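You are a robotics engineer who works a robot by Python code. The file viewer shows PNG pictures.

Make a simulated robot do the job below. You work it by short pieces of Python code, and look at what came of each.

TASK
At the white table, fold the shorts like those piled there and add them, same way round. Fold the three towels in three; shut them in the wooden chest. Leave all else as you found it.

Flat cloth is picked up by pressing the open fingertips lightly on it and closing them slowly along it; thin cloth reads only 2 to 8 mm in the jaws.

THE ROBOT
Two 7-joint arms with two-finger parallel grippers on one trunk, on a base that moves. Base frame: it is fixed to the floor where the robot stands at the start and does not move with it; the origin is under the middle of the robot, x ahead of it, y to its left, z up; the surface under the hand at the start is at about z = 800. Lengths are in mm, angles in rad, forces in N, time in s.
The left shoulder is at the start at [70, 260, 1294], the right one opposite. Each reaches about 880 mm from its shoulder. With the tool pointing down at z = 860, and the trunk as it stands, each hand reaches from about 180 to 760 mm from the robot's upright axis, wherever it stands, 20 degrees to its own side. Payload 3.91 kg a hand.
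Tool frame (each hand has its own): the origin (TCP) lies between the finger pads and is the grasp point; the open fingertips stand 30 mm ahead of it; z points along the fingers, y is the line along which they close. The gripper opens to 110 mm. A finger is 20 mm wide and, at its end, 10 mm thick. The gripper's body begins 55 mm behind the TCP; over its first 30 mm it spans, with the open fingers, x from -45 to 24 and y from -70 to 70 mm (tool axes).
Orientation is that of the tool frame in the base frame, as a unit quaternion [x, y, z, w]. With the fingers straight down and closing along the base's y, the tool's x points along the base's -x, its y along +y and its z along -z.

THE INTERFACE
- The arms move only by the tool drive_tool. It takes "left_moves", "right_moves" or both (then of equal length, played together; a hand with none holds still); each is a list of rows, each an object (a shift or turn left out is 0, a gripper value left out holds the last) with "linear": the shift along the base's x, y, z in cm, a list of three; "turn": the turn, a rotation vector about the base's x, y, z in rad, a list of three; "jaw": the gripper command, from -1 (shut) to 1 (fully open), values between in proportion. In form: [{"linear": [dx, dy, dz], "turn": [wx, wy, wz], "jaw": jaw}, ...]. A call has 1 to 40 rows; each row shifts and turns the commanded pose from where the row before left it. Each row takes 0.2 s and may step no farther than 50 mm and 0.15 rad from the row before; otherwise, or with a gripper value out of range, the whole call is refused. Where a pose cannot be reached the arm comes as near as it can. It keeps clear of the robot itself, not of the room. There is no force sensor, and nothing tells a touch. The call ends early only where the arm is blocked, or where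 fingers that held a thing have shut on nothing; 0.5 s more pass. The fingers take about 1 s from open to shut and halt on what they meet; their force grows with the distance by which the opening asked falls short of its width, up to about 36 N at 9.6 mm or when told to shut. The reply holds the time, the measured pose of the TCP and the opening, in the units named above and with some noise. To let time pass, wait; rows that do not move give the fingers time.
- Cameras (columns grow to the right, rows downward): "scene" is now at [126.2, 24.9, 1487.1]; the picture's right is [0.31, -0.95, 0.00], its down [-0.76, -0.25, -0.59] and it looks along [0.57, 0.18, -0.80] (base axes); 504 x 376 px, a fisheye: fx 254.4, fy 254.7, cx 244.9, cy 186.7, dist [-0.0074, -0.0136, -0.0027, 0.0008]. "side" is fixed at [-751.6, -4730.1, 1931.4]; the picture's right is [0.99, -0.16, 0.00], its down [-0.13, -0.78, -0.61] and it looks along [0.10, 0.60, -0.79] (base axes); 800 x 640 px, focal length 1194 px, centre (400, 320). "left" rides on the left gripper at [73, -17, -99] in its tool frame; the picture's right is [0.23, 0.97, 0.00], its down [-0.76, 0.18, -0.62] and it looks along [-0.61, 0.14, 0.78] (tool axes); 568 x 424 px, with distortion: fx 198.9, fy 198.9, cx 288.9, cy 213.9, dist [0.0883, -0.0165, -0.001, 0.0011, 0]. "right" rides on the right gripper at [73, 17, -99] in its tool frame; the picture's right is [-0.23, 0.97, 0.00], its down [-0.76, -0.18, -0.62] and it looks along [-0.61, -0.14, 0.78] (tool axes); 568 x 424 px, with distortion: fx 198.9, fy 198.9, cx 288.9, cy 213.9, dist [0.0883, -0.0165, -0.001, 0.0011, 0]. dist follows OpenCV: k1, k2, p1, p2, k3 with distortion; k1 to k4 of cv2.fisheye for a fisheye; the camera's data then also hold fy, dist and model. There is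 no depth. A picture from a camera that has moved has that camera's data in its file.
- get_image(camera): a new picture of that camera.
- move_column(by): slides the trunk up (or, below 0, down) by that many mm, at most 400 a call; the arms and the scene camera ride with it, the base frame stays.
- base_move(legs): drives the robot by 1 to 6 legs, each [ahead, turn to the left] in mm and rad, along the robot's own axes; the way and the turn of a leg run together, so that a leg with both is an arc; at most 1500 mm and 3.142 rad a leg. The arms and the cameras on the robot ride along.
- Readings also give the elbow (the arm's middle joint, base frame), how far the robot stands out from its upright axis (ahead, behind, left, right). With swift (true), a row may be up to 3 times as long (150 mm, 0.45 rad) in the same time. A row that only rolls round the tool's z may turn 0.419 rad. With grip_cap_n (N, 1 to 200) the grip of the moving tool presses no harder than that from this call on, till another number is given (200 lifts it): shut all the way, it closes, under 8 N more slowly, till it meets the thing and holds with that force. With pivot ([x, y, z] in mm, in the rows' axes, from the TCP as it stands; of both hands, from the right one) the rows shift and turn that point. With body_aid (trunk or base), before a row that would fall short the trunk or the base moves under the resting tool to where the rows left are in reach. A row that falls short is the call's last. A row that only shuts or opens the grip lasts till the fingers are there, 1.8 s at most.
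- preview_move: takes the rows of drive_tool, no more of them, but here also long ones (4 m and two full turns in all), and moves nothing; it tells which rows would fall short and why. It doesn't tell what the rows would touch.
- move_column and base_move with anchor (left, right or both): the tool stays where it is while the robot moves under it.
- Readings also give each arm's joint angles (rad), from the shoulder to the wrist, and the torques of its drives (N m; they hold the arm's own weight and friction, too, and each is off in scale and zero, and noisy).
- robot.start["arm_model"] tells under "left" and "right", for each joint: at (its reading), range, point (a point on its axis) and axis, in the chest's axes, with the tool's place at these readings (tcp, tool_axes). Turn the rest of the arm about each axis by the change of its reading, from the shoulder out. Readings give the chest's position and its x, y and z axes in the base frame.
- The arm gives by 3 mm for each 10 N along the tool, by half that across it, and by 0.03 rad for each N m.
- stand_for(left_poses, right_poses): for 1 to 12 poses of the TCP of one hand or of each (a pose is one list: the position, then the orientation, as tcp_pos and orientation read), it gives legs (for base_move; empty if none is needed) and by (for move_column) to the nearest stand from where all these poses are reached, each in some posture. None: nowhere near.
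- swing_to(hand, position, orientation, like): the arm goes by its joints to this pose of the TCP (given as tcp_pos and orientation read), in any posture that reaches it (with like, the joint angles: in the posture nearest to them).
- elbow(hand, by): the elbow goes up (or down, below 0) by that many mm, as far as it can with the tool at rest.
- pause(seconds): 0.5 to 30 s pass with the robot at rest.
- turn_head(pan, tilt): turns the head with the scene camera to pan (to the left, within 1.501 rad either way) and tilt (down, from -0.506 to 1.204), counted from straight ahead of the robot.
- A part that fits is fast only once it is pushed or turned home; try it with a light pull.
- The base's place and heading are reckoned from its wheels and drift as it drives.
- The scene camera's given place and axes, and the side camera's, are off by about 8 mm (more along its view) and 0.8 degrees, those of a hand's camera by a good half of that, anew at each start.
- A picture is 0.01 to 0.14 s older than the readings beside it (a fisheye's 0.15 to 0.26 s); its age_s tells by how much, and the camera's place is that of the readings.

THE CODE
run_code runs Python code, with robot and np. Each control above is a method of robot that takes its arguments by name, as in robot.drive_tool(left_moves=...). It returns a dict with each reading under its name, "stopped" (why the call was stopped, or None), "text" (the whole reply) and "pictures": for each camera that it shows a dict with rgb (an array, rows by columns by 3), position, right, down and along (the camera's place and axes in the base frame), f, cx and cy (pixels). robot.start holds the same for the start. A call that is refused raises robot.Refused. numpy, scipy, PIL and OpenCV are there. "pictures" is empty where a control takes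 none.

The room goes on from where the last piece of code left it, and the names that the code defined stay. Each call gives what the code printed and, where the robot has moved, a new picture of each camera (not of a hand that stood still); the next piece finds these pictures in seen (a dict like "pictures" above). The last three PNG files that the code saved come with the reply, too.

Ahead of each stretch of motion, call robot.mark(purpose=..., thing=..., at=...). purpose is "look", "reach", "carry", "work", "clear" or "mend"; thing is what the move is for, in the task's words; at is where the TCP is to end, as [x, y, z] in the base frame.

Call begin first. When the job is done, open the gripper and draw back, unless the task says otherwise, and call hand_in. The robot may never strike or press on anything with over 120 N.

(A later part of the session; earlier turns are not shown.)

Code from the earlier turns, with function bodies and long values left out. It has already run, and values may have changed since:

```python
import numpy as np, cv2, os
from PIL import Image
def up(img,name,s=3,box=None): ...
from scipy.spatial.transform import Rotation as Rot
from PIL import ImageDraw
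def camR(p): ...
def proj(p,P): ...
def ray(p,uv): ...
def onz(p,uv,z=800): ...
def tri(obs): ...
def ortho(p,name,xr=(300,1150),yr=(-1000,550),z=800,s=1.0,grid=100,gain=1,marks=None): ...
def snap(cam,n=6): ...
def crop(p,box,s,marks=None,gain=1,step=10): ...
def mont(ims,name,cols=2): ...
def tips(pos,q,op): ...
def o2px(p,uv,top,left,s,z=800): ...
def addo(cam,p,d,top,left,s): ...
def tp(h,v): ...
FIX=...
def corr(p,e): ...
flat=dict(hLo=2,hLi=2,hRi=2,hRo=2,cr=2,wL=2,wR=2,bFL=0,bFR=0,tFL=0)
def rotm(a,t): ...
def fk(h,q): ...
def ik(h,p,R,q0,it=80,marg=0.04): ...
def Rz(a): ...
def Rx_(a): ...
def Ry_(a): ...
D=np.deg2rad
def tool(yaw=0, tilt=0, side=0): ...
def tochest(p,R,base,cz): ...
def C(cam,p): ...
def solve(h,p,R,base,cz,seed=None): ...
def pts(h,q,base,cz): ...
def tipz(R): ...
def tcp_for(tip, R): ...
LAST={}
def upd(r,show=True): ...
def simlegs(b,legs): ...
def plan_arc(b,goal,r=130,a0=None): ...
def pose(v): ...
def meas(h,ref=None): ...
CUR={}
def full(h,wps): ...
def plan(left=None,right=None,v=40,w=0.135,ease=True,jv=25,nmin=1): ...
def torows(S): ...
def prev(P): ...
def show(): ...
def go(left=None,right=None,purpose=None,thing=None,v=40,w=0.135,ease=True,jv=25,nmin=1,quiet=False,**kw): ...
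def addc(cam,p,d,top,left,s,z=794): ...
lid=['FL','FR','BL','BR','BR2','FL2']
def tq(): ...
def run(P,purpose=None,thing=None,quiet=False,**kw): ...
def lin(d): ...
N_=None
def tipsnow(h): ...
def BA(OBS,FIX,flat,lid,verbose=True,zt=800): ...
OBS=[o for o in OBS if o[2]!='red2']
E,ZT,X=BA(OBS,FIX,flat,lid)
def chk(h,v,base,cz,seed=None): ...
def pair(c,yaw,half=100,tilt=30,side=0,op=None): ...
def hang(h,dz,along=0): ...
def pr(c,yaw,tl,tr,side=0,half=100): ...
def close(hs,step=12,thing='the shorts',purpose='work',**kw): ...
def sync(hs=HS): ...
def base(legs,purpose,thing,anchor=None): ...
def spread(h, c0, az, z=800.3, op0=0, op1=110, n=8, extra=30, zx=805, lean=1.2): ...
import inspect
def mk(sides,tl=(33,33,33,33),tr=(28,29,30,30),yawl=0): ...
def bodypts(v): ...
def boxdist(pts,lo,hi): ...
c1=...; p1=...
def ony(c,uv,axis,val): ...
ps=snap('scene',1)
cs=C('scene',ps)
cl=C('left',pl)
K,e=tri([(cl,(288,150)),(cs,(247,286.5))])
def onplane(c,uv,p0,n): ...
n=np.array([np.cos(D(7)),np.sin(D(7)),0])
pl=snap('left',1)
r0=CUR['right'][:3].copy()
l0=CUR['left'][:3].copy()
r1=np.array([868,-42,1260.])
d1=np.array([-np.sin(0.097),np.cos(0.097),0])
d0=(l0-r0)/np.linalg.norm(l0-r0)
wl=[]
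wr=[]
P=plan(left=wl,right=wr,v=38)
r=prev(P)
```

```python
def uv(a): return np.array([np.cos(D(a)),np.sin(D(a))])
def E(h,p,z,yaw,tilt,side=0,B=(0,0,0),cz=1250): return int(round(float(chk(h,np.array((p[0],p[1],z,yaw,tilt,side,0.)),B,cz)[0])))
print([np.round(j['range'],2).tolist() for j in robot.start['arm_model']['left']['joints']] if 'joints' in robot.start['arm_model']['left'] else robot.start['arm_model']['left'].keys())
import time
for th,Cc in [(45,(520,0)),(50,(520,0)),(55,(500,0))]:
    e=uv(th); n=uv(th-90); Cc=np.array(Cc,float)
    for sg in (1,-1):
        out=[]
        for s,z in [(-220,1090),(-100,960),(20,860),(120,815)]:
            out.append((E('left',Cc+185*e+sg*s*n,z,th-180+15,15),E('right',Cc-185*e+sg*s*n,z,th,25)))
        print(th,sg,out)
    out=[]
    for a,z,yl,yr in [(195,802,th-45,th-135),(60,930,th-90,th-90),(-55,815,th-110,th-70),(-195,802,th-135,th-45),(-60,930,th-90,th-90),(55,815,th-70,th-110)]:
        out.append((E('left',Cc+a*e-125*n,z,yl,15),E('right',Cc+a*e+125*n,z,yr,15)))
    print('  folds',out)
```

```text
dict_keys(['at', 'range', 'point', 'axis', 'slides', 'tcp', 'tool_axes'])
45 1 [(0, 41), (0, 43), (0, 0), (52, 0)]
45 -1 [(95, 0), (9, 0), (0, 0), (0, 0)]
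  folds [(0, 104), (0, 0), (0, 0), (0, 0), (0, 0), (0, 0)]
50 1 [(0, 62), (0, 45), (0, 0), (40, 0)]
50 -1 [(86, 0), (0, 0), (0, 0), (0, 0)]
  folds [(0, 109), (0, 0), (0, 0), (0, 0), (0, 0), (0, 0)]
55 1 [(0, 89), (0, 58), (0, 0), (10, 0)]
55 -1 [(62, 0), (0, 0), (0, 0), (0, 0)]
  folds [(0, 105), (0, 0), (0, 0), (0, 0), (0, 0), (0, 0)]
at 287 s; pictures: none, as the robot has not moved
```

```python
print(np.round(robot.start['arm_model']['left']['range'],2).tolist())
for th,Cc in [(45,(510,0)),(45,(510,-40)),(40,(510,-30))]:
    e=uv(th); n=uv(th-90); Cc=np.array(Cc,float); sg=-1
    out=[]
    for s,z,yl,tl in [(-230,1090,-80,30),(-110,960,-95,25),(20,860,-110,20),(120,815,-120,15)]:
        out.append((E('left',Cc+185*e+sg*s*n,z,yl,tl),E('right',Cc-185*e+sg*s*n,z,th+10,25)))
    print(th,Cc,out)
    out=[]
    for a,z,yl,yr,tr in [(195,802,th-45,th+45,20),(195,802,th-45,th-135,0),(195,802,th-45,th-135,-15),(195,802,th-45,th-110,10),(60,930,th-90,th+80,15),(-55,815,th-110,th+90,15),(-55,815,th-110,th+110,15),(-195,802,th-135,th-45,15),(-60,930,th-90,th-90,15),(55,815,th-70,th-110,15),(55,803,th-45,th-135,10),(55,803,th-45,th+45,15)]:
        out.append((E('left',Cc+a*e-125*n,z,yl,15),E('right',Cc+a*e+125*n,z,yr,tr)))
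    print('  folds',out)
```

```text
[[-1.15, 2.97], [-0.4, 2.57], [-2.57, 2.57], [0.03, 2.51], [-1.47, 1.47], [-2.01, 2.01], [-3.0, 3.0]]
45 [510.   0.] [(42, 0), (0, 0), (0, 0), (0, 0)]
  folds [(0, 55), (0, 69), (0, 62), (0, 74), (0, 0), (0, 19), (0, 0), (0, 0), (0, 0), (0, 0), (0, 0), (0, 0)]
45 [510. -40.] [(52, 0), (0, 0), (0, 0), (0, 0)]
  folds [(0, 44), (0, 66), (0, 47), (0, 55), (0, 0), (0, 14), (0, 0), (0, 0), (0, 0), (0, 0), (0, 0), (0, 0)]
40 [510. -30.] [(51, 0), (0, 0), (0, 0), (0, 0)]
  folds [(0, 40), (0, 59), (0, 45), (0, 57), (0, 0), (0, 34), (0, 0), (0, 0), (0, 0), (0, 0), (0, 0), (0, 0)]
at 287 s; pictures: none, as the robot has not moved
```

```python
for cz in (1250,1200,1170):
  for th,Cc in [(45,(510,-20)),(45,(480,-20)),(45,(455,-20))]:
    e=uv(th); n=uv(th-90); Cc=np.array(Cc,float); sg=-1
    out=[]
    for s,z,yl,tl in [(-220,1090,-65,35),(120,815,-120,15)]:
        out.append((E('left',Cc+185*e+sg*s*n,z,yl,tl,cz=cz),E('right',Cc-185*e+sg*s*n,z,th+10,25,cz=cz)))
    for a,z,yl,yr,tr in [(195,802,th-45,th+35,25),(195,802,th-45,th-120,15),(-195,802,th-135,th-45,15),(-195,802,th-120,th-45,15)]:
        out.append((E('left',Cc+a*e-125*n,z,yl,15,cz=cz),E('right',Cc+a*e+125*n,z,yr,tr,cz=cz)))
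    print(cz,Cc,out)
```

```text
1250 [510. -20.] [(8, 0), (0, 0), (0, 33), (0, 75), (0, 0), (0, 0)]
1250 [480. -20.] [(0, 0), (0, 0), (0, 6), (0, 56), (0, 0), (0, 0)]
1250 [455. -20.] [(0, 0), (0, 3), (0, 0), (0, 43), (0, 0), (0, 0)]
1200 [510. -20.] [(11, 0), (0, 12), (0, 16), (0, 65), (0, 0), (0, 0)]
1200 [480. -20.] [(0, 0), (0, 29), (0, 0), (0, 48), (0, 0), (0, 0)]
1200 [455. -20.] [(0, 0), (0, 42), (0, 0), (0, 37), (0, 0), (0, 0)]
1170 [510. -20.] [(14, 0), (0, 31), (0, 9), (0, 61), (0, 0), (0, 0)]
1170 [480. -20.] [(0, 0), (0, 48), (0, 0), (0, 45), (0, 0), (0, 0)]
1170 [455. -20.] [(0, 0), (0, 62), (0, 0), (0, 35), (0, 0), (0, 0)]
at 287 s; pictures: none, as the robot has not moved
```

```python
b=(367.5,95.6,0.097)
for r_ in (0,40,80):
    try:
        L=plan_arc(b,(350,-330,-0.1),r_); print(r_,np.round(L,3).tolist(),simlegs(b,L))
    except Exception as ex: print(r_,ex)
```

```text
0 [[0.0, -1.709], [425.96, 0.0], [0.0, 1.512]] [ 3.5e+02 -3.3e+02 -1.0e-01]
40 [[0.0, -1.807], [383.958, 0.0], [64.384, 1.61]] [ 3.5e+02 -3.3e+02 -1.0e-01]
80 [[0.0, -1.929], [336.758, 0.0], [138.522, 1.732]] [ 3.5e+02 -3.3e+02 -1.0e-01]
at 287 s; pictures: none, as the robot has not moved
```

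```python
base(plan_arc(b,(350,-330,-0.1),40),'carry','the red towel to the free part of the table')
upd(robot.turn_head(pan=0.0,tilt=1.05),False)
show(); print(LAST.keys())
```

```text
t 297.7 base [352.6, -340.7, -0.106] stopped None []
  left tip [854.6, -212.7, 1259.7, -95.2, 30.0, 0.2, 1.8] err [0.2, -0.0, -0.4, -0.0, 0.1, -0.1] q [2.13, 0.78, -1.63, 1.89, -1.2, 0.66, -1.77] elb [721.0, 128.0, 1448.0]
  right tip [816.7, -575.2, 1260.2, 83.6, 40.2, -0.1, 2.8] err [-0.1, 0.2, 0.0, 0.0, 0.0, 0.0] q [2.29, 0.87, -1.98, 1.92, -0.77, 0.74, -1.7] elb [571.0, -898.0, 1462.0]
dict_keys(['stopped', 't', 'left_tcp_pos', 'left_orientation', 'left_opening', 'left_joint angles', 'left_joint torques', 'left_elbow', 'right_tcp_pos', 'right_orientation', 'right_opening', 'right_joint angles', 'right_joint torques', 'right_elbow', 'trunk travel left (down, up)', 'robot x, y, heading', 'stands out', 'chest position', 'chest axes', 'head pan, tilt', 'cut short', "left joints allow a turn about the tool's z of", "right joints allow a turn about the tool's z of", 'taken'])
at 299 s; pictures: scene, right, left, side
```

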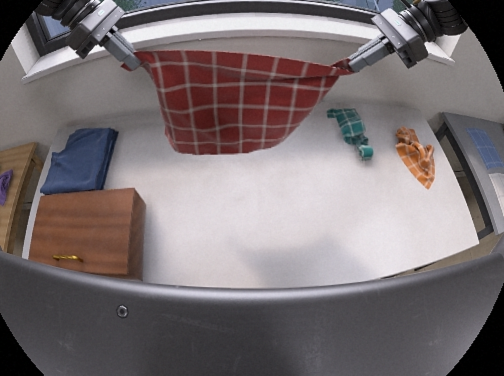

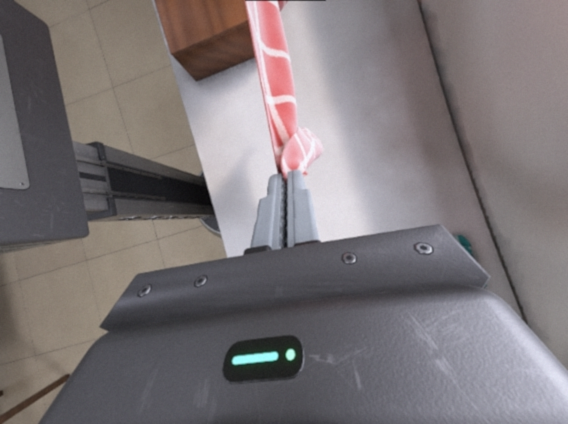

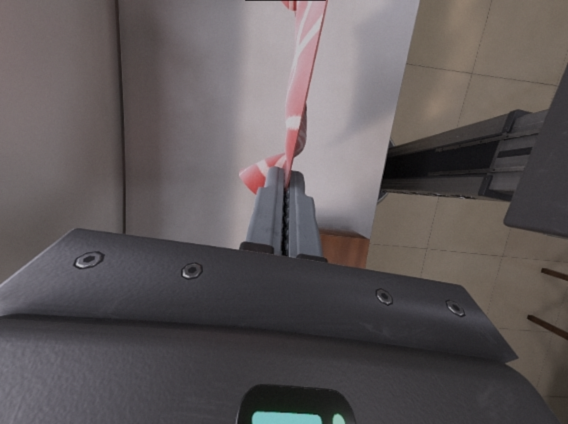

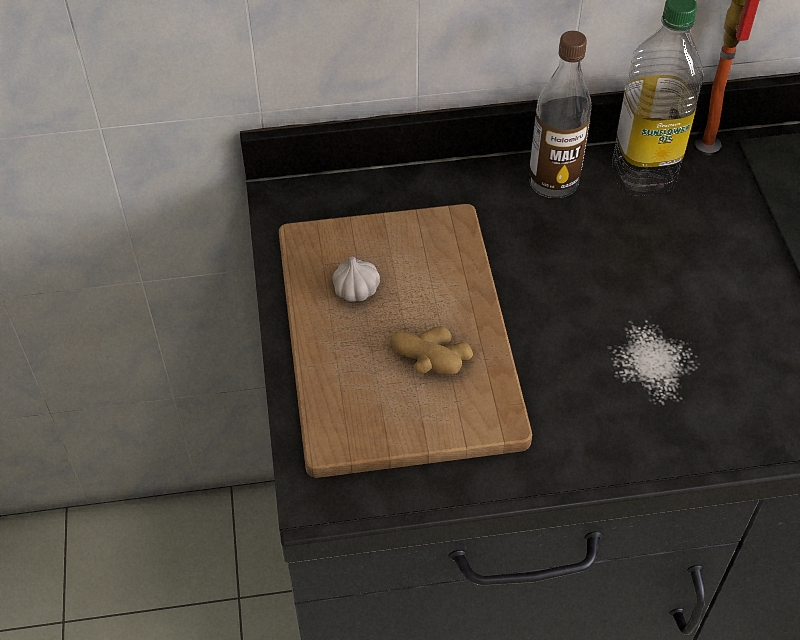

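```python
ps=snap('scene',2); cs=C('scene',ps)
crop(ps,(110,30,370,170),4,gain=1.6).save('a.png')
ortho(cs,'b.png',xr=(480,1260),yr=(-1330,350),z=800,s=0.7,grid=100)
crop(seen['right'],(220,60,370,200),6,gain=1.0).save('c.png')
print(LAST['stands out'])
```

```text
Traceback (most recent call last):
  File "code91", line 1, in <module>
    ps=snap('scene',2); cs=C('scene',ps)
                           ~^^^^^^^^^^^^
  File "code7", line 2, in C
    def C(cam,p): return corr(p,E[cam])
                                ~^^^^^
TypeError: 'function' object is not subscriptable
at 299 s; pictures: none, as the robot has not moved
```

```python
Echk=E
import dis,gc,types
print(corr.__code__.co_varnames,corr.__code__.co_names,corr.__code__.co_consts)
dis.dis(corr)
for o in gc.get_objects():
    if isinstance(o,dict) and set(o.keys())=={'scene','left','right'}:
        print('cand',{k:(type(v),np.shape(v) if not isinstance(v,dict) else None) for k,v in o.items()})
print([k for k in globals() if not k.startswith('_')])
```

```text
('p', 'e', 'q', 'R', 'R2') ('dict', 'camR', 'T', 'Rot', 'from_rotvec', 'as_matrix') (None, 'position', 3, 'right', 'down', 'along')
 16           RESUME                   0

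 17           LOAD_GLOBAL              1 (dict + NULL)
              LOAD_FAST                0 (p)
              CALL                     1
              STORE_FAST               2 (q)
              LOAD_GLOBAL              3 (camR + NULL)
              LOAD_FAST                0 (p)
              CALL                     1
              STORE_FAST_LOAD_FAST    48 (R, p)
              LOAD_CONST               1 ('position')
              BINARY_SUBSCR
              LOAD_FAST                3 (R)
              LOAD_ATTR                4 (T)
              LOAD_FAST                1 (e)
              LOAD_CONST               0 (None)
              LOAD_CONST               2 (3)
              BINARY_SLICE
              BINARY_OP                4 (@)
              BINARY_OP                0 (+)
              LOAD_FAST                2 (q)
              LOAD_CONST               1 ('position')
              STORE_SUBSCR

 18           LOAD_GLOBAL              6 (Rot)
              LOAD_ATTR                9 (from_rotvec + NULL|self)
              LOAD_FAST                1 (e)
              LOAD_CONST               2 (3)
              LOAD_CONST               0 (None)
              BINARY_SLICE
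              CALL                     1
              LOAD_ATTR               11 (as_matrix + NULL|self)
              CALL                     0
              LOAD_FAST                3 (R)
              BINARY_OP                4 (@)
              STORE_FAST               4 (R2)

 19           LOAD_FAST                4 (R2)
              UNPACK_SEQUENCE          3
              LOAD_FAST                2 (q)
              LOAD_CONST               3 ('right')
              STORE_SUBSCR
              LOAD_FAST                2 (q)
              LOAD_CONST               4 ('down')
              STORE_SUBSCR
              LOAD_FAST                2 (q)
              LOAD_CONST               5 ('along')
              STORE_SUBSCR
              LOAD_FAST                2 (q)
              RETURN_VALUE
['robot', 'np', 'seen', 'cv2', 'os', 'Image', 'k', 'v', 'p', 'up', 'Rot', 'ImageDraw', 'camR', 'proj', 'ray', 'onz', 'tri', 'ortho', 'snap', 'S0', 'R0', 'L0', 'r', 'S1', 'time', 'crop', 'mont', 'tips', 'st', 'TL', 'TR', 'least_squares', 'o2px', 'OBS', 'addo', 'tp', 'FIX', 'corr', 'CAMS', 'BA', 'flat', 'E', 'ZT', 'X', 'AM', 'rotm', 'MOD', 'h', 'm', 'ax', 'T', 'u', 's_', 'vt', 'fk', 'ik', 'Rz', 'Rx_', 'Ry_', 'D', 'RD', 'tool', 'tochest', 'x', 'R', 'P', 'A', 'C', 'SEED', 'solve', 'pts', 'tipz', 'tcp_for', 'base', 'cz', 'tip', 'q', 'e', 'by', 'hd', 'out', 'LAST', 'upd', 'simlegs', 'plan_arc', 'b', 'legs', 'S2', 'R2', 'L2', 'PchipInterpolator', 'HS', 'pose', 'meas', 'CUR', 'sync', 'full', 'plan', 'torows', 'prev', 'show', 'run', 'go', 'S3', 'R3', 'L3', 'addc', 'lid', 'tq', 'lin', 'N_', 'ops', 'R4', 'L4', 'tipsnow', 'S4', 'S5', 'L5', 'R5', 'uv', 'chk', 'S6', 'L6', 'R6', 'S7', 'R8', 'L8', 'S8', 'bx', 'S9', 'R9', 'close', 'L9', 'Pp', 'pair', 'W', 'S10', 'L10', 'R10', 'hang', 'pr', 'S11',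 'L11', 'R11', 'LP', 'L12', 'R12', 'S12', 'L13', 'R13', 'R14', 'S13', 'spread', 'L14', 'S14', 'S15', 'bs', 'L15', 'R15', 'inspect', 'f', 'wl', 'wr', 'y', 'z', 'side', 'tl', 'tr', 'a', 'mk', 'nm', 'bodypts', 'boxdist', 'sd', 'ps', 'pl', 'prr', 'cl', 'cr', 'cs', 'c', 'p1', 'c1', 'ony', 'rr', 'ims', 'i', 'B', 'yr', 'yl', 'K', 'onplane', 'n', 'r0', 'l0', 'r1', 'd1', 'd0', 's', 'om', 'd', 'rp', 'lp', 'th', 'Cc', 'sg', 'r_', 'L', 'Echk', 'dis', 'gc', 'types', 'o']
at 299 s; pictures: none, as the robot has not moved
```

```python
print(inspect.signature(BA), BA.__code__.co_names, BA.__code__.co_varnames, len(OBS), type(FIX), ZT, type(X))
R_=camR(p1); e_r=np.r_[R_@(np.array(c1['position'])-np.array(p1['position'])),Rot.from_matrix(camR(c1)@R_.T).as_rotvec()]
print('right kept',np.round(e_r,4))
```

```text
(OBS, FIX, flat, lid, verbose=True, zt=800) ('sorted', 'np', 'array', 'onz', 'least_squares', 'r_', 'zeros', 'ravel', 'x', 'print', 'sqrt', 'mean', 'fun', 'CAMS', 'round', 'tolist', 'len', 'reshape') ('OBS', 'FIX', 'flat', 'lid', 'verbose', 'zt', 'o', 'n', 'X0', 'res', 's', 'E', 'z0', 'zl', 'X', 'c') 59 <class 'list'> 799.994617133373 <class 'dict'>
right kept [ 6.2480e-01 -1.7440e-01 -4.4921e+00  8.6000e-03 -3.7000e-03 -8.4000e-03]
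at 299 s; pictures: none, as the robot has not moved
```

```python
res_=BA(OBS,FIX,flat,lid)
print(type(res_),[type(x_) for x_ in res_])
CAL=res_[0]
print({k_:np.round(v_,4).tolist() for k_,v_ in CAL.items()})
```

```text
zt 799.994617133373 zl 905.7414692540274 rms 0.7219236842564101
scene [ 3.5 -0.5 -2.3] [ 0.0105 -0.0039  0.0117]
left [ 4.6  1.7 10.7] [-0.0045  0.0017 -0.0008]
right [ 0.6 -0.2 -4.5] [ 0.0086 -0.0037 -0.0084]
{'BL': [799.0, 276.0, 906.0], 'BR': [794.0, -92.0, 906.0], 'BR2': [806.0, -95.0, 906.0], 'FL': [560.0, 280.0, 906.0], 'FL2': [572.0, 275.0, 906.0], 'FR': [554.0, -90.0, 906.0], 'bBR2': [806.0, -92.0, 796.0], 'bFL': [560.0, 279.0, 800.0], 'bFR': [554.0, -89.0, 800.0], 'bFR2': [568.0, -93.0, 800.0], 'cr': [732.0, -438.0, 802.0], 'cr2': [747.0, -442.0, 802.0], 'hLi': [545.0, -400.0, 802.0], 'hLo': [550.0, -121.0, 802.0], 'hLo2': [562.0, -121.0, 802.0], 'hRi': [544.0, -469.0, 802.0], 'hRo': [540.0, -754.0, 802.0], 'tFL': [500.0, 443.0, 800.0], 'wL': [1036.0, -248.0, 802.0], 'wL2': [1045.0, -247.0, 802.0], 'wR': [1038.0, -646.0, 802.0], 'wR2': [1040.0, -641.0, 802.0]}
fix res [[-0.5, -0.6], [-1.0, 0.3], [0.1, 0.1], [-0.9, 0.1], [0.5, -0.6], [-0.7, 0.1], [-0.4, 0.8], [1.1, -0.9], [1.1, -0.6], [-1.8, -0.1], [-1.2, 0.7], [0.2, 0.1], [0.7, 0.4], [0.0, -0.9], [-0.8, 0.7]]
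<class 'tuple'> [<class 'dict'>, <class 'numpy.float64'>, <class 'dict'>]
{'scene': [3.5162, -0.4668, -2.3078, 0.0105, -0.0039, 0.0117], 'left': [4.6135, 1.6647, 10.6932, -0.0045, 0.0017, -0.0008], 'right': [0.6248, -0.1744, -4.4921, 0.0086, -0.0037, -0.0084]}
at 299 s; pictures: none, as the robot has not moved
```

```python
E=CAL; dirv=uv
used=set()
def names(co):
    s=set(co.co_names)
    for k_ in co.co_consts:
        if isinstance(k_,types.CodeType): s|=names(k_)
    return s
for k_,v_ in list(globals().items()):
    if isinstance(v_,types.FunctionType) and v_.__code__.co_filename.startswith('code'):
        used|={n_ for n_ in names(v_.__code__) if n_ in globals()}
print(sorted(used))
cs=C('scene',ps)
crop(ps,(110,30,370,170),4,gain=1.6).save('a.png')
ortho(cs,'b.png',xr=(480,1260),yr=(-1330,350),z=800,s=0.7,grid=100)
crop(seen['right'],(220,60,370,200),6,gain=1.0).save('c.png')
print(LAST['stands out'])
```

```text
['C', 'CAMS', 'CUR', 'D', 'E', 'HS', 'Image', 'ImageDraw', 'LAST', 'MOD', 'N_', 'OBS', 'PchipInterpolator', 'RD', 'Rot', 'Rx_', 'Ry_', 'Rz', 'SEED', 'T', 'camR', 'chk', 'corr', 'cs', 'cv2', 'fk', 'full', 'ik', 'least_squares', 'lin', 'meas', 'names', 'np', 'o2px', 'onz', 'pair', 'plan', 'pose', 'pr', 'proj', 'ps', 'pts', 'r_', 'ray', 'robot', 'rotm', 'run', 'show', 'simlegs', 'solve', 'st', 'sync', 'tips', 'tochest', 'tool', 'torows', 'types', 'upd', 'x']
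[540.0, 280.0, 570.0, 610.0]
at 299 s; pictures: a.png, b.png, c.png
```

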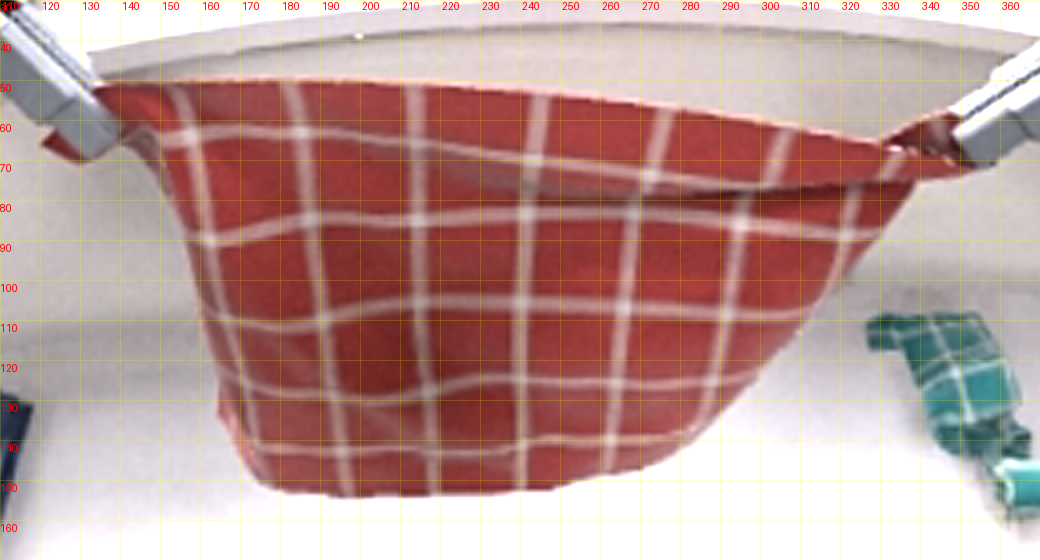

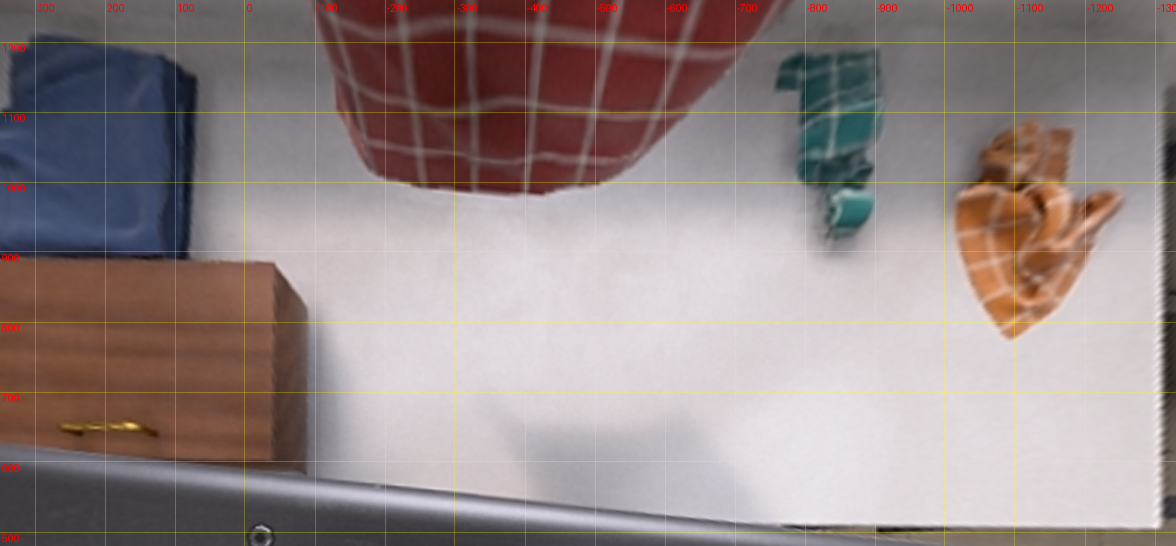

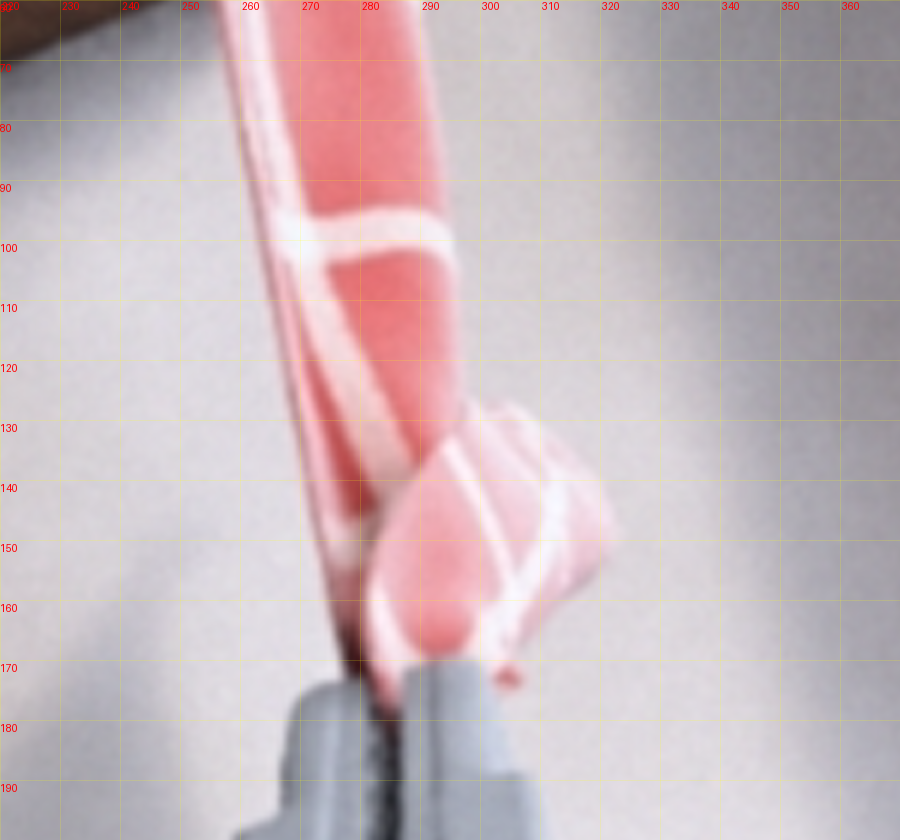

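```python
def BP(): return np.array(LAST['robot x, y, heading'],float)
def W2(p):
    bx_,by_,h_=BP(); c_,s_=np.cos(h_),np.sin(h_)
    return np.array([bx_+c_*p[0]-s_*p[1],by_+s_*p[0]+c_*p[1]])
def C2(p):
    bx_,by_,h_=BP(); c_,s_=np.cos(h_),np.sin(h_); d_=np.array(p[:2],float)-[bx_,by_]
    return np.array([c_*d_[0]+s_*d_[1],-s_*d_[0]+c_*d_[1]])
def HD(): return np.degrees(BP()[2])
def cw(p,z,yaw,tilt,side=0,op=None): return (*W2(p),z,yaw+HD(),tilt,side,op)
def ok(P):
    r_0=prev(P); g_='every row is in reach' in r_0['text']
    if not g_: print(r_0['text'][:600])
    return g_
robot.mark(purpose='carry',thing='the red towel',at=[835,-394,1215])
upd(robot.move_column(by=-45),False); sync()
Cc=np.array([470,-20.]); e45=dirv(45); n45=dirv(-45)
c0=(C2(CUR['left'])+C2(CUR['right']))/2; c1_=Cc+215*n45; print(c0,c1_)
wl=[];wr=[]
for f_ in (0.25,0.5,0.75,1.0):
    cc=c0+(c1_-c0)*f_; ee=dirv(90-45*f_); zz=1215-115*f_
    wl.append(cw(cc+181*ee,zz,-89+19*f_,30+3*f_)); wr.append(cw(cc-181*ee,zz,90-210*f_,40*(1-f_)**1.3))
P=plan(left=wl,right=wr,v=40,w=0.14)
if ok(P): run(P,'carry','the red towel')
```

```text
[485.48272776  -1.75386852] [ 622.02795796 -172.02795796]
29 rows; every row is in reach
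t 307.0 29 rows cz 1250.8
  left tip [1094.0, -463.8, 1099.6, -76.0, 33.0, 0.3, 1.8] err [0.2, 0.0, -0.4, 0.0, -0.0, 0.3] q [1.79, -0.2, -2.15, 0.38, -0.8, 0.9, -1.72] elb [798.0, -229.0, 1314.0]
  right tip [812.6, -691.3, 1099.3, -125.9, 0.1, -0.1, 2.8] err [0.5, -0.0, -0.7, 0.2, 0.1, -0.1] q [2.25, 0.65, -2.14, 1.92, -1.28, 0.45, 1.7] elb [627.0, -842.0, 1437.0]
at 307 s; pictures: scene, right, left, side
```

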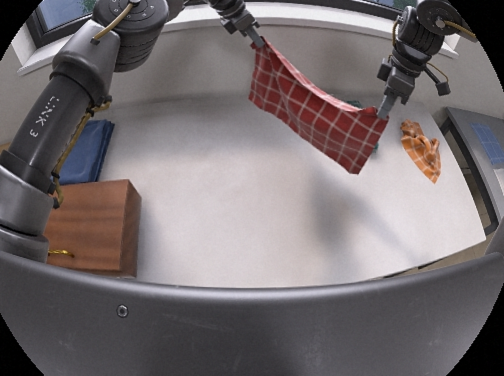

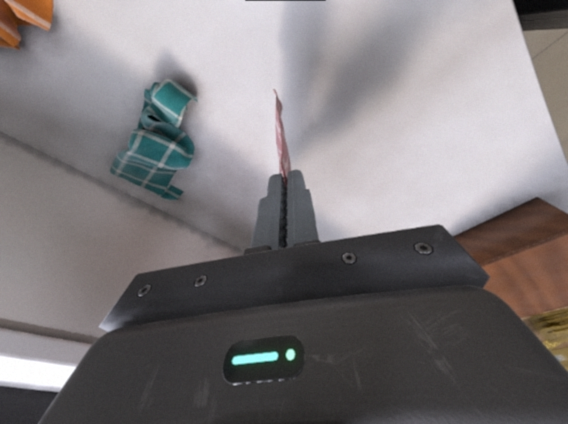

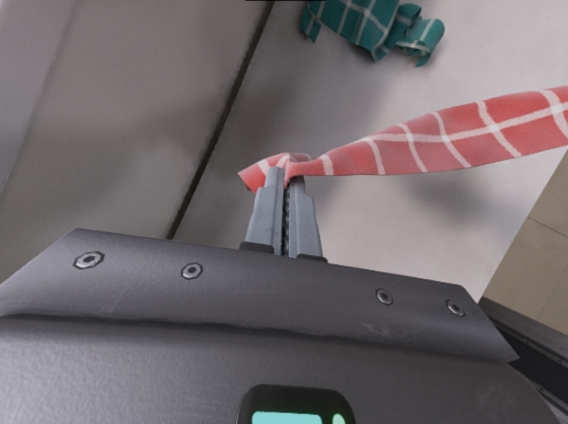

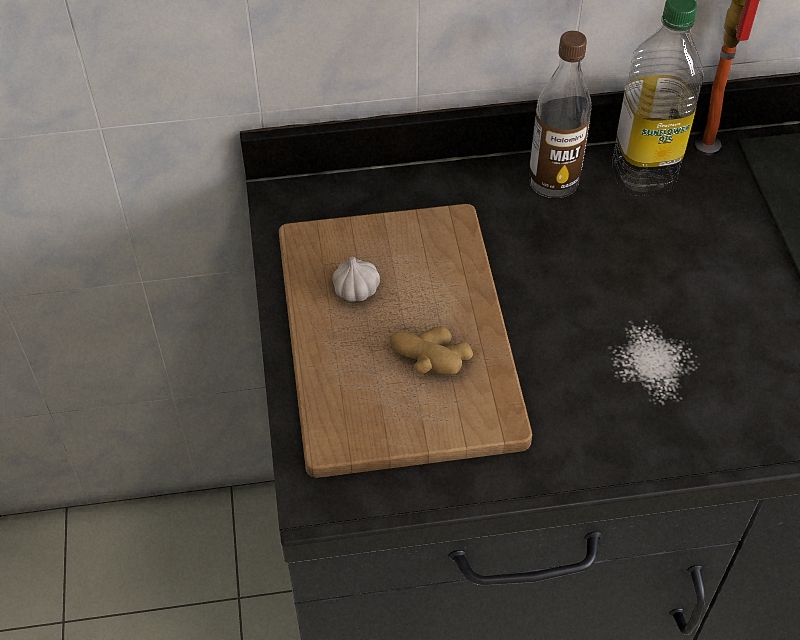

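```python
ps=snap('scene',1); cs=C('scene',ps); cl=C('left',seen['left']); cr=C('right',seen['right'])
print(tri([(cs,(358,174)),(cr,(275,90))]),tri([(cs,(250,97)),(cl,(238,175))]))
def vortho(c,p0,p1,name,zr=(790,1130),s=2,pad=60,gain=1.4):
    p0=np.array(p0[:2],float);p1=np.array(p1[:2],float); Ln=np.linalg.norm(p1-p0); d_=(p1-p0)/Ln
    us=np.arange(-pad,Ln+pad,1/s); zs=np.arange(zr[1],zr[0],-1/s); U,Z=np.meshgrid(us,zs)
    Pw=np.stack([p0[0]+U*d_[0],p0[1]+U*d_[1],Z],-1).reshape(-1,3)
    px=np.array(proj(c,Pw),np.float32).reshape(U.shape+(2,))
    im=cv2.remap(np.clip(c['rgb']*gain,0,255).astype(np.uint8),px[...,0],px[...,1],cv2.INTER_CUBIC)
    I=Image.fromarray(im); dr=ImageDraw.Draw(I)
    for u_ in range(0,int(Ln+pad),50): dr.line([((u_+pad)*s,0),((u_+pad)*s,I.height)],fill=(200,200,0)); dr.text(((u_+pad)*s+2,2),str(u_),fill=(0,0,255))
    for z_ in range(800,int(zr[1]),50): dr.line([(0,(zr[1]-z_)*s),(I.width,(zr[1]-z_)*s)],fill=(200,200,0)); dr.text((2,(zr[1]-z_)*s),str(z_),fill=(0,0,255))
    I.save(name)
vortho(cs,CUR['left'],CUR['right'],'a.png')
```

```text
(array([ 804.25355775, -724.10166082,  862.82557564]), [1.0, 1.0]) (array([1162.2870492 , -456.65567856,  843.20683246]), [5.3, 5.3])
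at 309 s; pictures: a.png
```

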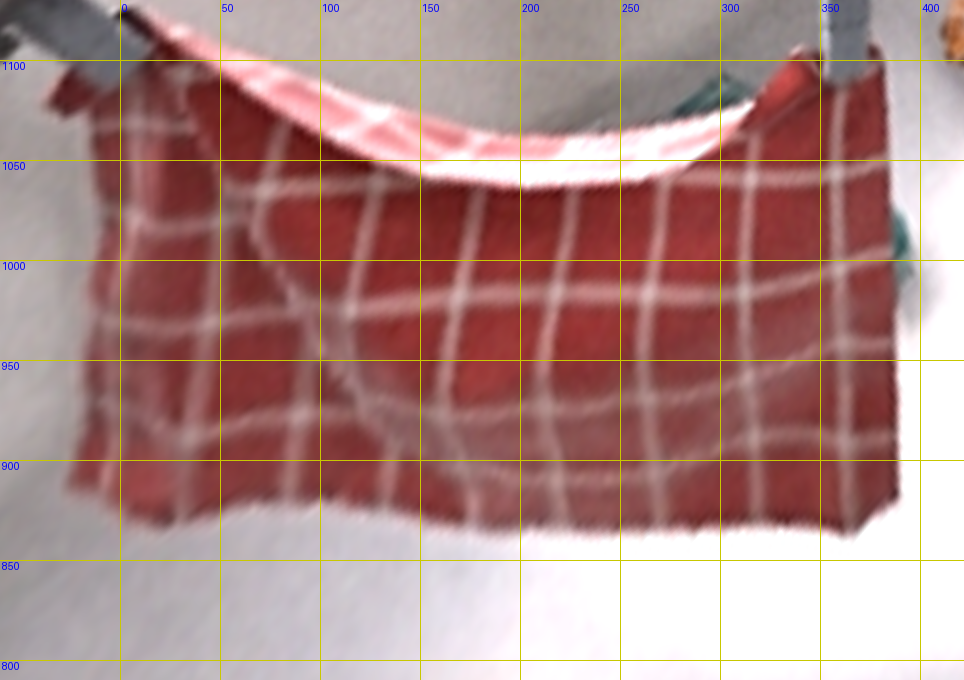

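```python
wl=[];wr=[]
for s_,zz,hf,yl,tl_ in [(160,1040,188,-88,28),(60,945,191,-108,18),(-40,868,192,-122,10),(-112,820,192,-128,6)]:
    cc=Cc+s_*n45
    wl.append(cw(cc+hf*e45,zz,yl,tl_)); wr.append(cw(cc-hf*e45,zz,-125,0))
P=plan(left=wl,right=wr,v=28)
if ok(P):
    run(P,'carry','the red towel')
    ps=snap('scene',1); cs=C('scene',ps)
    ortho(cs,'a.png',xr=(500,1150),yr=(-750,-80),z=802,s=1.4,grid=50,gain=1.1)
```

```text
17 rows; every row is in reach
t 313.0 17 rows cz 1249.8
  left tip [897.5, -202.9, 819.7, -133.8, 6.0, 0.1, 1.8] err [0.7, -0.3, -0.3, 0.3, 0.0, 0.1] q [1.65, 0.36, -2.28, 1.58, -0.83, 0.16, -2.57] elb [823.0, -18.0, 1260.0]
  right tip [598.9, -443.6, 819.0, -131.3, -0.2, -0.2, 2.8] err [0.8, 0.3, -1.0, -0.3, -0.2, -0.2] q [1.51, -0.12, -2.19, 2.33, -1.13, -0.46, 2.98] elb [770.0, -575.0, 1210.0]
at 313 s; pictures: scene, right, left, side, a.png
```

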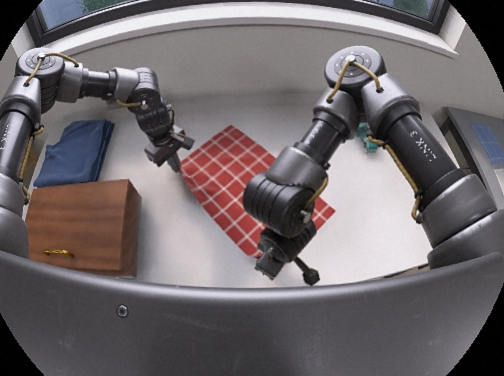

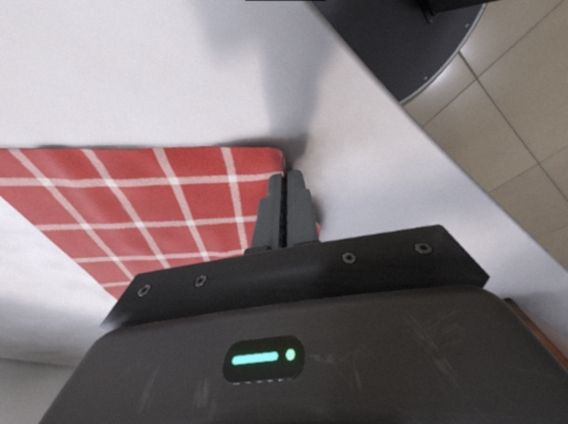

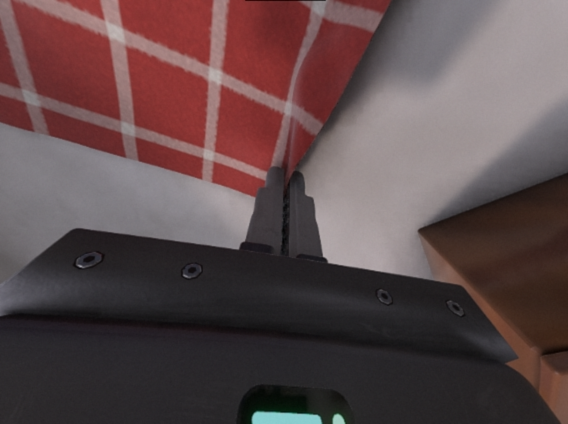

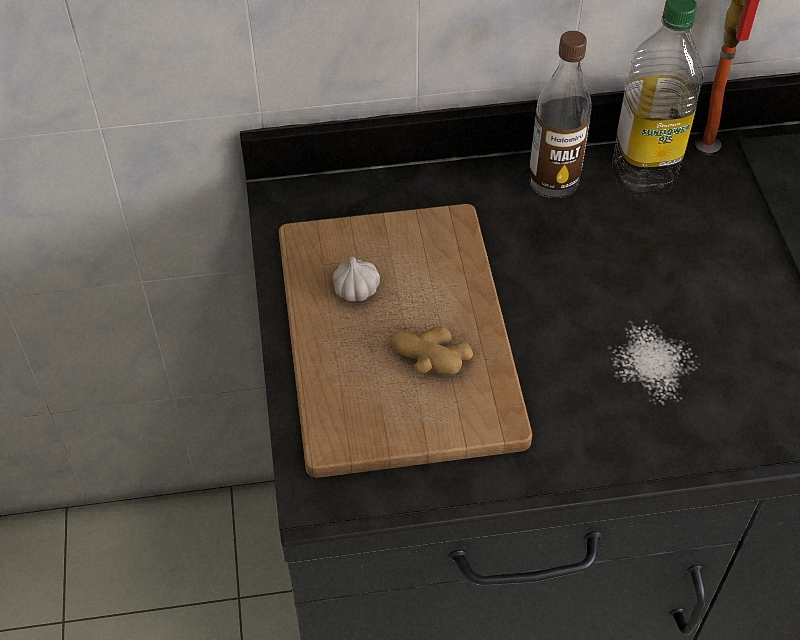

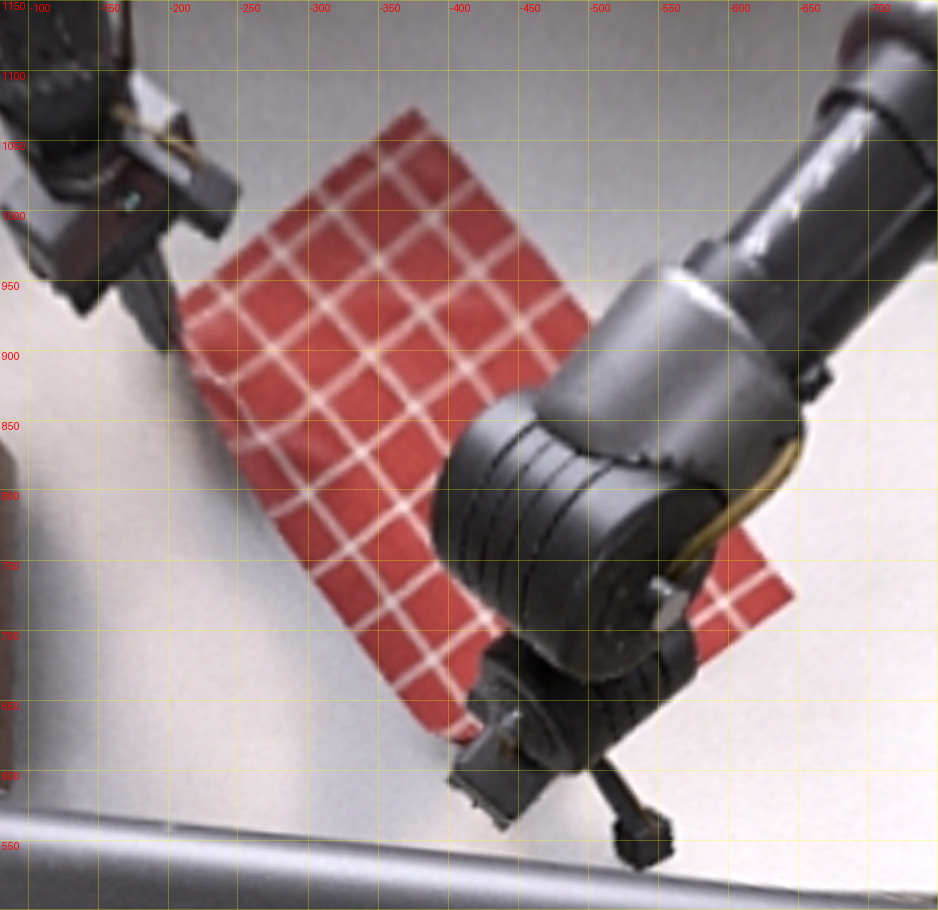

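```python
o_=dirv(129); lt=CUR['left'][:2].copy(); rt=CUR['right'][:2].copy()
FR=np.array([1073,-377.]); FL=np.array([915,-178.])
P=plan(left=[(*(lt+14*o_),815,N_,N_,0,22),(*(lt+34*o_),818,N_,N_,0,40),(*(lt+36*o_),860,-120,8,0,46),(895,-185,890,-65,12,0,46),(905,-195,865,-8,15,0,46)],
       right=[(*(rt+14*o_),815,N_,N_,0,22),(*(rt+34*o_),818,N_,N_,0,40),(*(rt+30*o_+[15,0]),880,-110,5,0,46),(830,-480,930,-15,20,0,46),(1040,-385,865,74,22,0,46)],v=40,jv=14,w=0.145)
if ok(P):
    run(P,'reach','the far corners of the red towel')
    ps=snap('scene',1); cs=C('scene',ps); pl=snap('left',1); cl=C('left',pl); prr=snap('right',1); cr=C('right',prr)
    ortho(cs,'a.png',xr=(500,1150),yr=(-750,-80),z=801,s=1.4,grid=50,gain=1.1)
    ortho(cl,'b.png',xr=(820,1000),yr=(-290,-110),z=801,s=4,grid=10,gain=1.3)
    ortho(cr,'c.png',xr=(960,1140),yr=(-470,-290),z=801,s=4,grid=10,gain=1.3)
```

```text
30 rows; right hand would fall short: row 3 (row 3: joint 7 at its end (1 is at the shoulder); short by 14.0 mm and 0.0 rad; another posture of the arm reaches the last pose; with body_aid the robot looks for a place from which the rows are in reach)
right hand would fall short: row 3 (row 3: joint 7 at its end (1 is at the shoulder); short by 14.0 mm and 0.0 rad; another posture of the arm reaches the last pose; with body_aid the robot looks for a place from which the rows are in reach)
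at 313 s; pictures: scene, side
```

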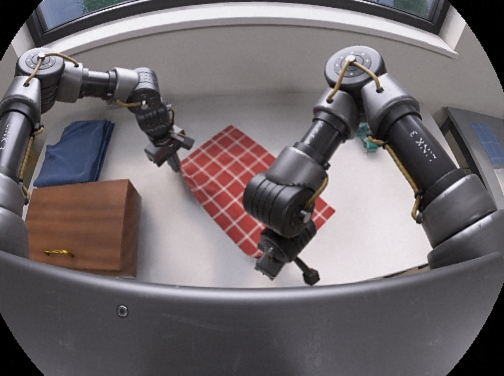

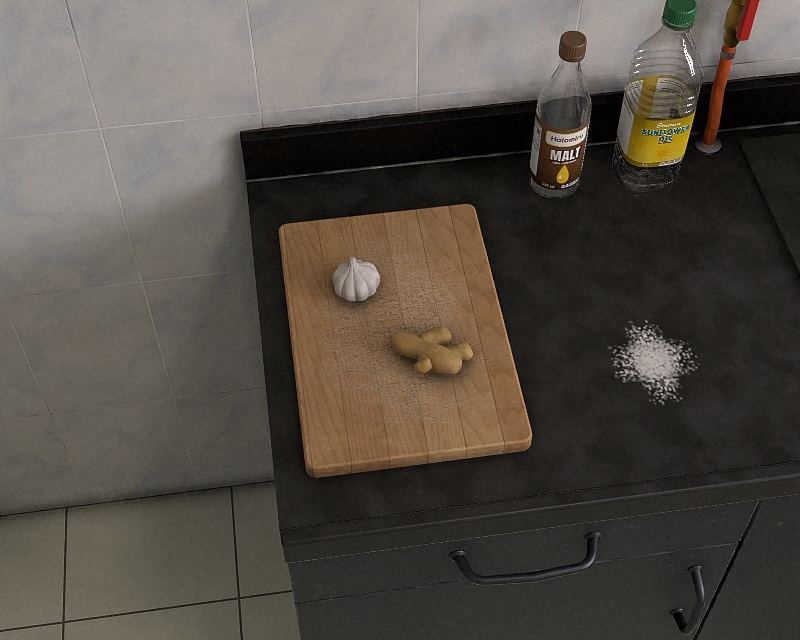

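```python
P=plan(left=[(*(lt+14*o_),815,N_,N_,0,22),(*(lt+34*o_),818,N_,N_,0,40),(*(lt+34*o_),870,-112,8,0,46)],
       right=[(*(rt+14*o_),815,-123,N_,0,22),(*(rt+32*o_),818,-112,N_,0,40),(*(rt+28*o_+[20,0]),880,-92,5,0,46)],v=35,jv=14,w=0.145)
if ok(P):
    run(P,'clear','the red towel')
    ps=snap('scene',1); cs=C('scene',ps); pl=snap('left',1); cl=C('left',pl); prr=snap('right',1); cr=C('right',prr)
    ortho(cl,'b.png',xr=(820,1000),yr=(-290,-110),z=801,s=4,grid=10,gain=1.3)
    ortho(cr,'c.png',xr=(530,710),yr=(-540,-360),z=801,s=4,grid=10,gain=1.1)
```

```text
8 rows; every row is in reach
t 315.0 8 rows cz 1250.2
  left tip [876.1, -176.3, 869.3, -111.8, 7.9, 0.0, 46.2] err [0.6, -0.2, -0.7, 0.2, -0.1, 0.0] q [1.72, 0.54, -2.17, 1.79, -0.92, 0.09, -2.19] elb [804.0, 46.0, 1283.0]
  right tip [601.3, -421.1, 879.3, -92.1, 5.1, 0.0, 45.8] err [0.8, 1.0, -0.7, -0.1, 0.1, 0.0] q [1.66, -0.24, -2.02, 2.36, -1.22, -0.19, 2.46] elb [765.0, -531.0, 1271.0]
at 315 s; pictures: scene, right, left, side, b.png, c.png
```

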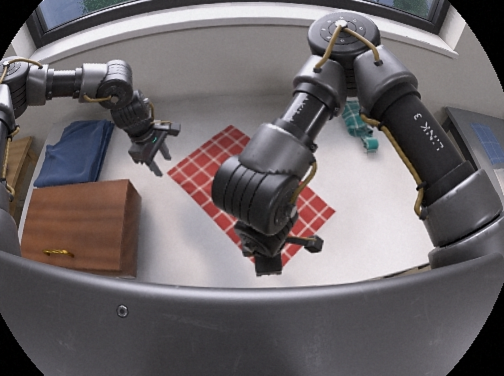

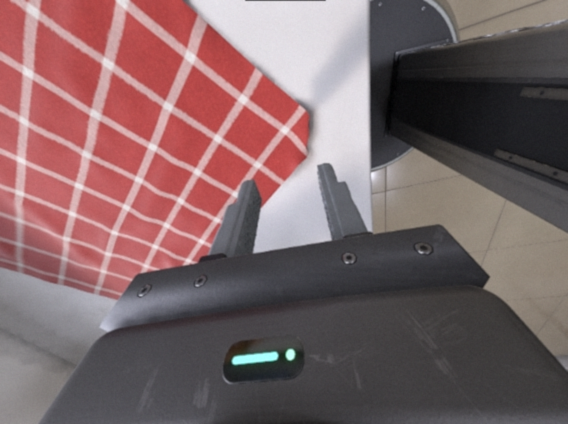

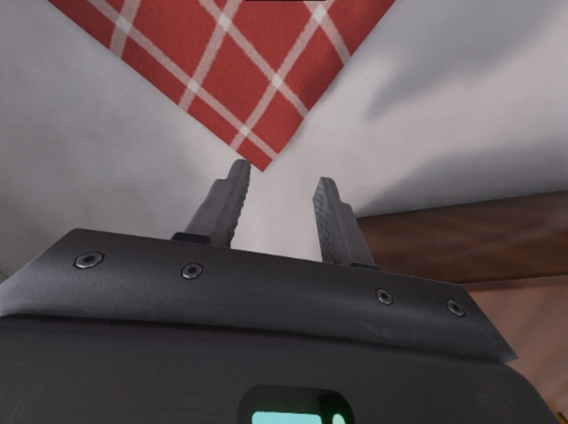

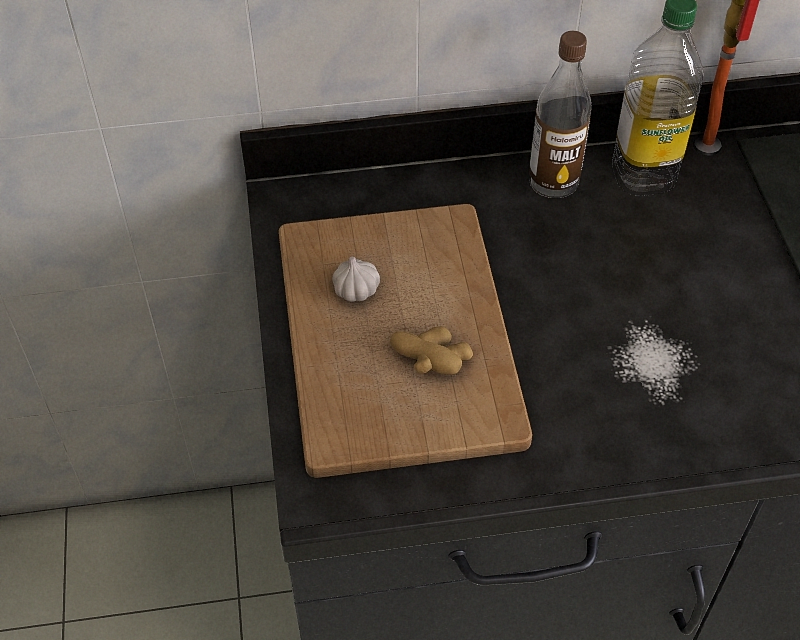

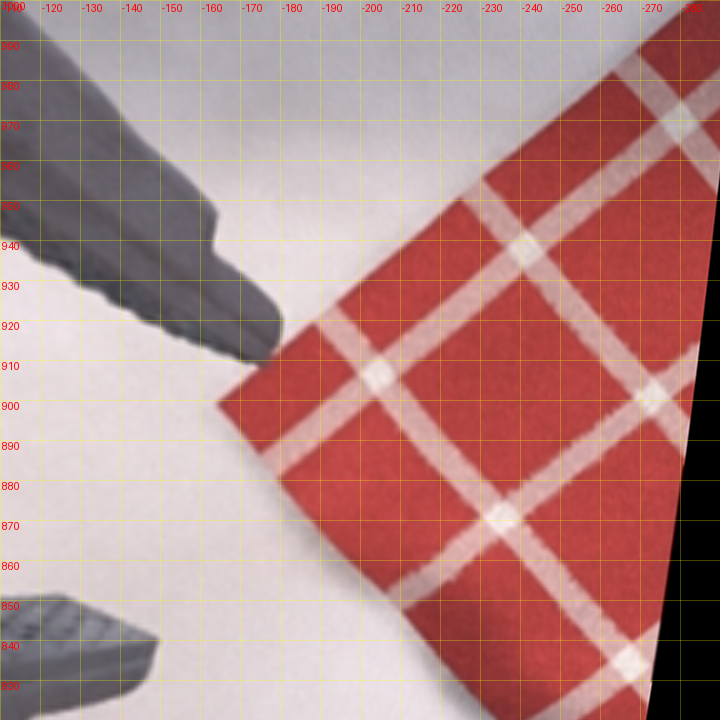

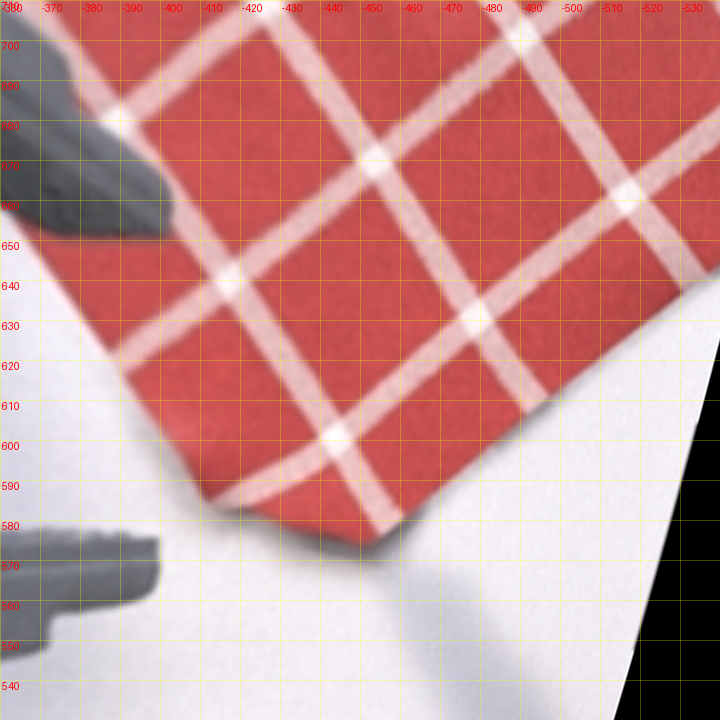

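```python
FL=np.array([899,-164.5]); FR=np.array([1073,-377.])
def pinch(K_,az,yaw,tilt,d=14,z=None,zc=800.6,press=2.4,op=40):
    c_=np.array(K_[:2])+d*dirv(az)+7*np.sin(D(min(tilt,25))*3.6)*dirv(yaw)
    return (c_[0],c_[1],(zc+10*np.sin(D(abs(tilt)))-press) if z is None else z,yaw,tilt,0,op)
P=plan(left=[(890,-180,875,-60,12,0,42),pinch(FL,-96.5,-6.5,15,z=835)],
       right=[(830,-450,915,-10,18,0,42),pinch(FR,173.5,76,22,z=835)],v=45,w=0.145)
if ok(P):
    run(P,'reach','the far corners of the red towel')
    ps=snap('scene',1); cs=C('scene',ps); pl=snap('left',1); cl=C('left',pl); prr=snap('right',1); cr=C('right',prr)
    ortho(cs,'a.png',xr=(500,1150),yr=(-750,-80),z=801,s=1.4,grid=50,gain=1.1)
    ortho(cl,'b.png',xr=(820,1000),yr=(-290,-110),z=801,s=4,grid=10,gain=1.3)
    ortho(cr,'c.png',xr=(960,1140),yr=(-470,-290),z=801,s=4,grid=10,gain=1.3)
```

```text
22 rows; right hand would fall short: row 22 (row 22: joint 3 at its end (1 is at the shoulder); short by 12.0 mm and 0.052 rad; the last pose is in reach with the trunk moved by -50.0 mm; with body_aid the robot looks for a place from which the rows are in reach)
right hand would fall short: row 22 (row 22: joint 3 at its end (1 is at the shoulder); short by 12.0 mm and 0.052 rad; the last pose is in reach with the trunk moved by -50.0 mm; with body_aid the robot looks for a place from which the rows are in reach)
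at 315 s; pictures: scene, side
```

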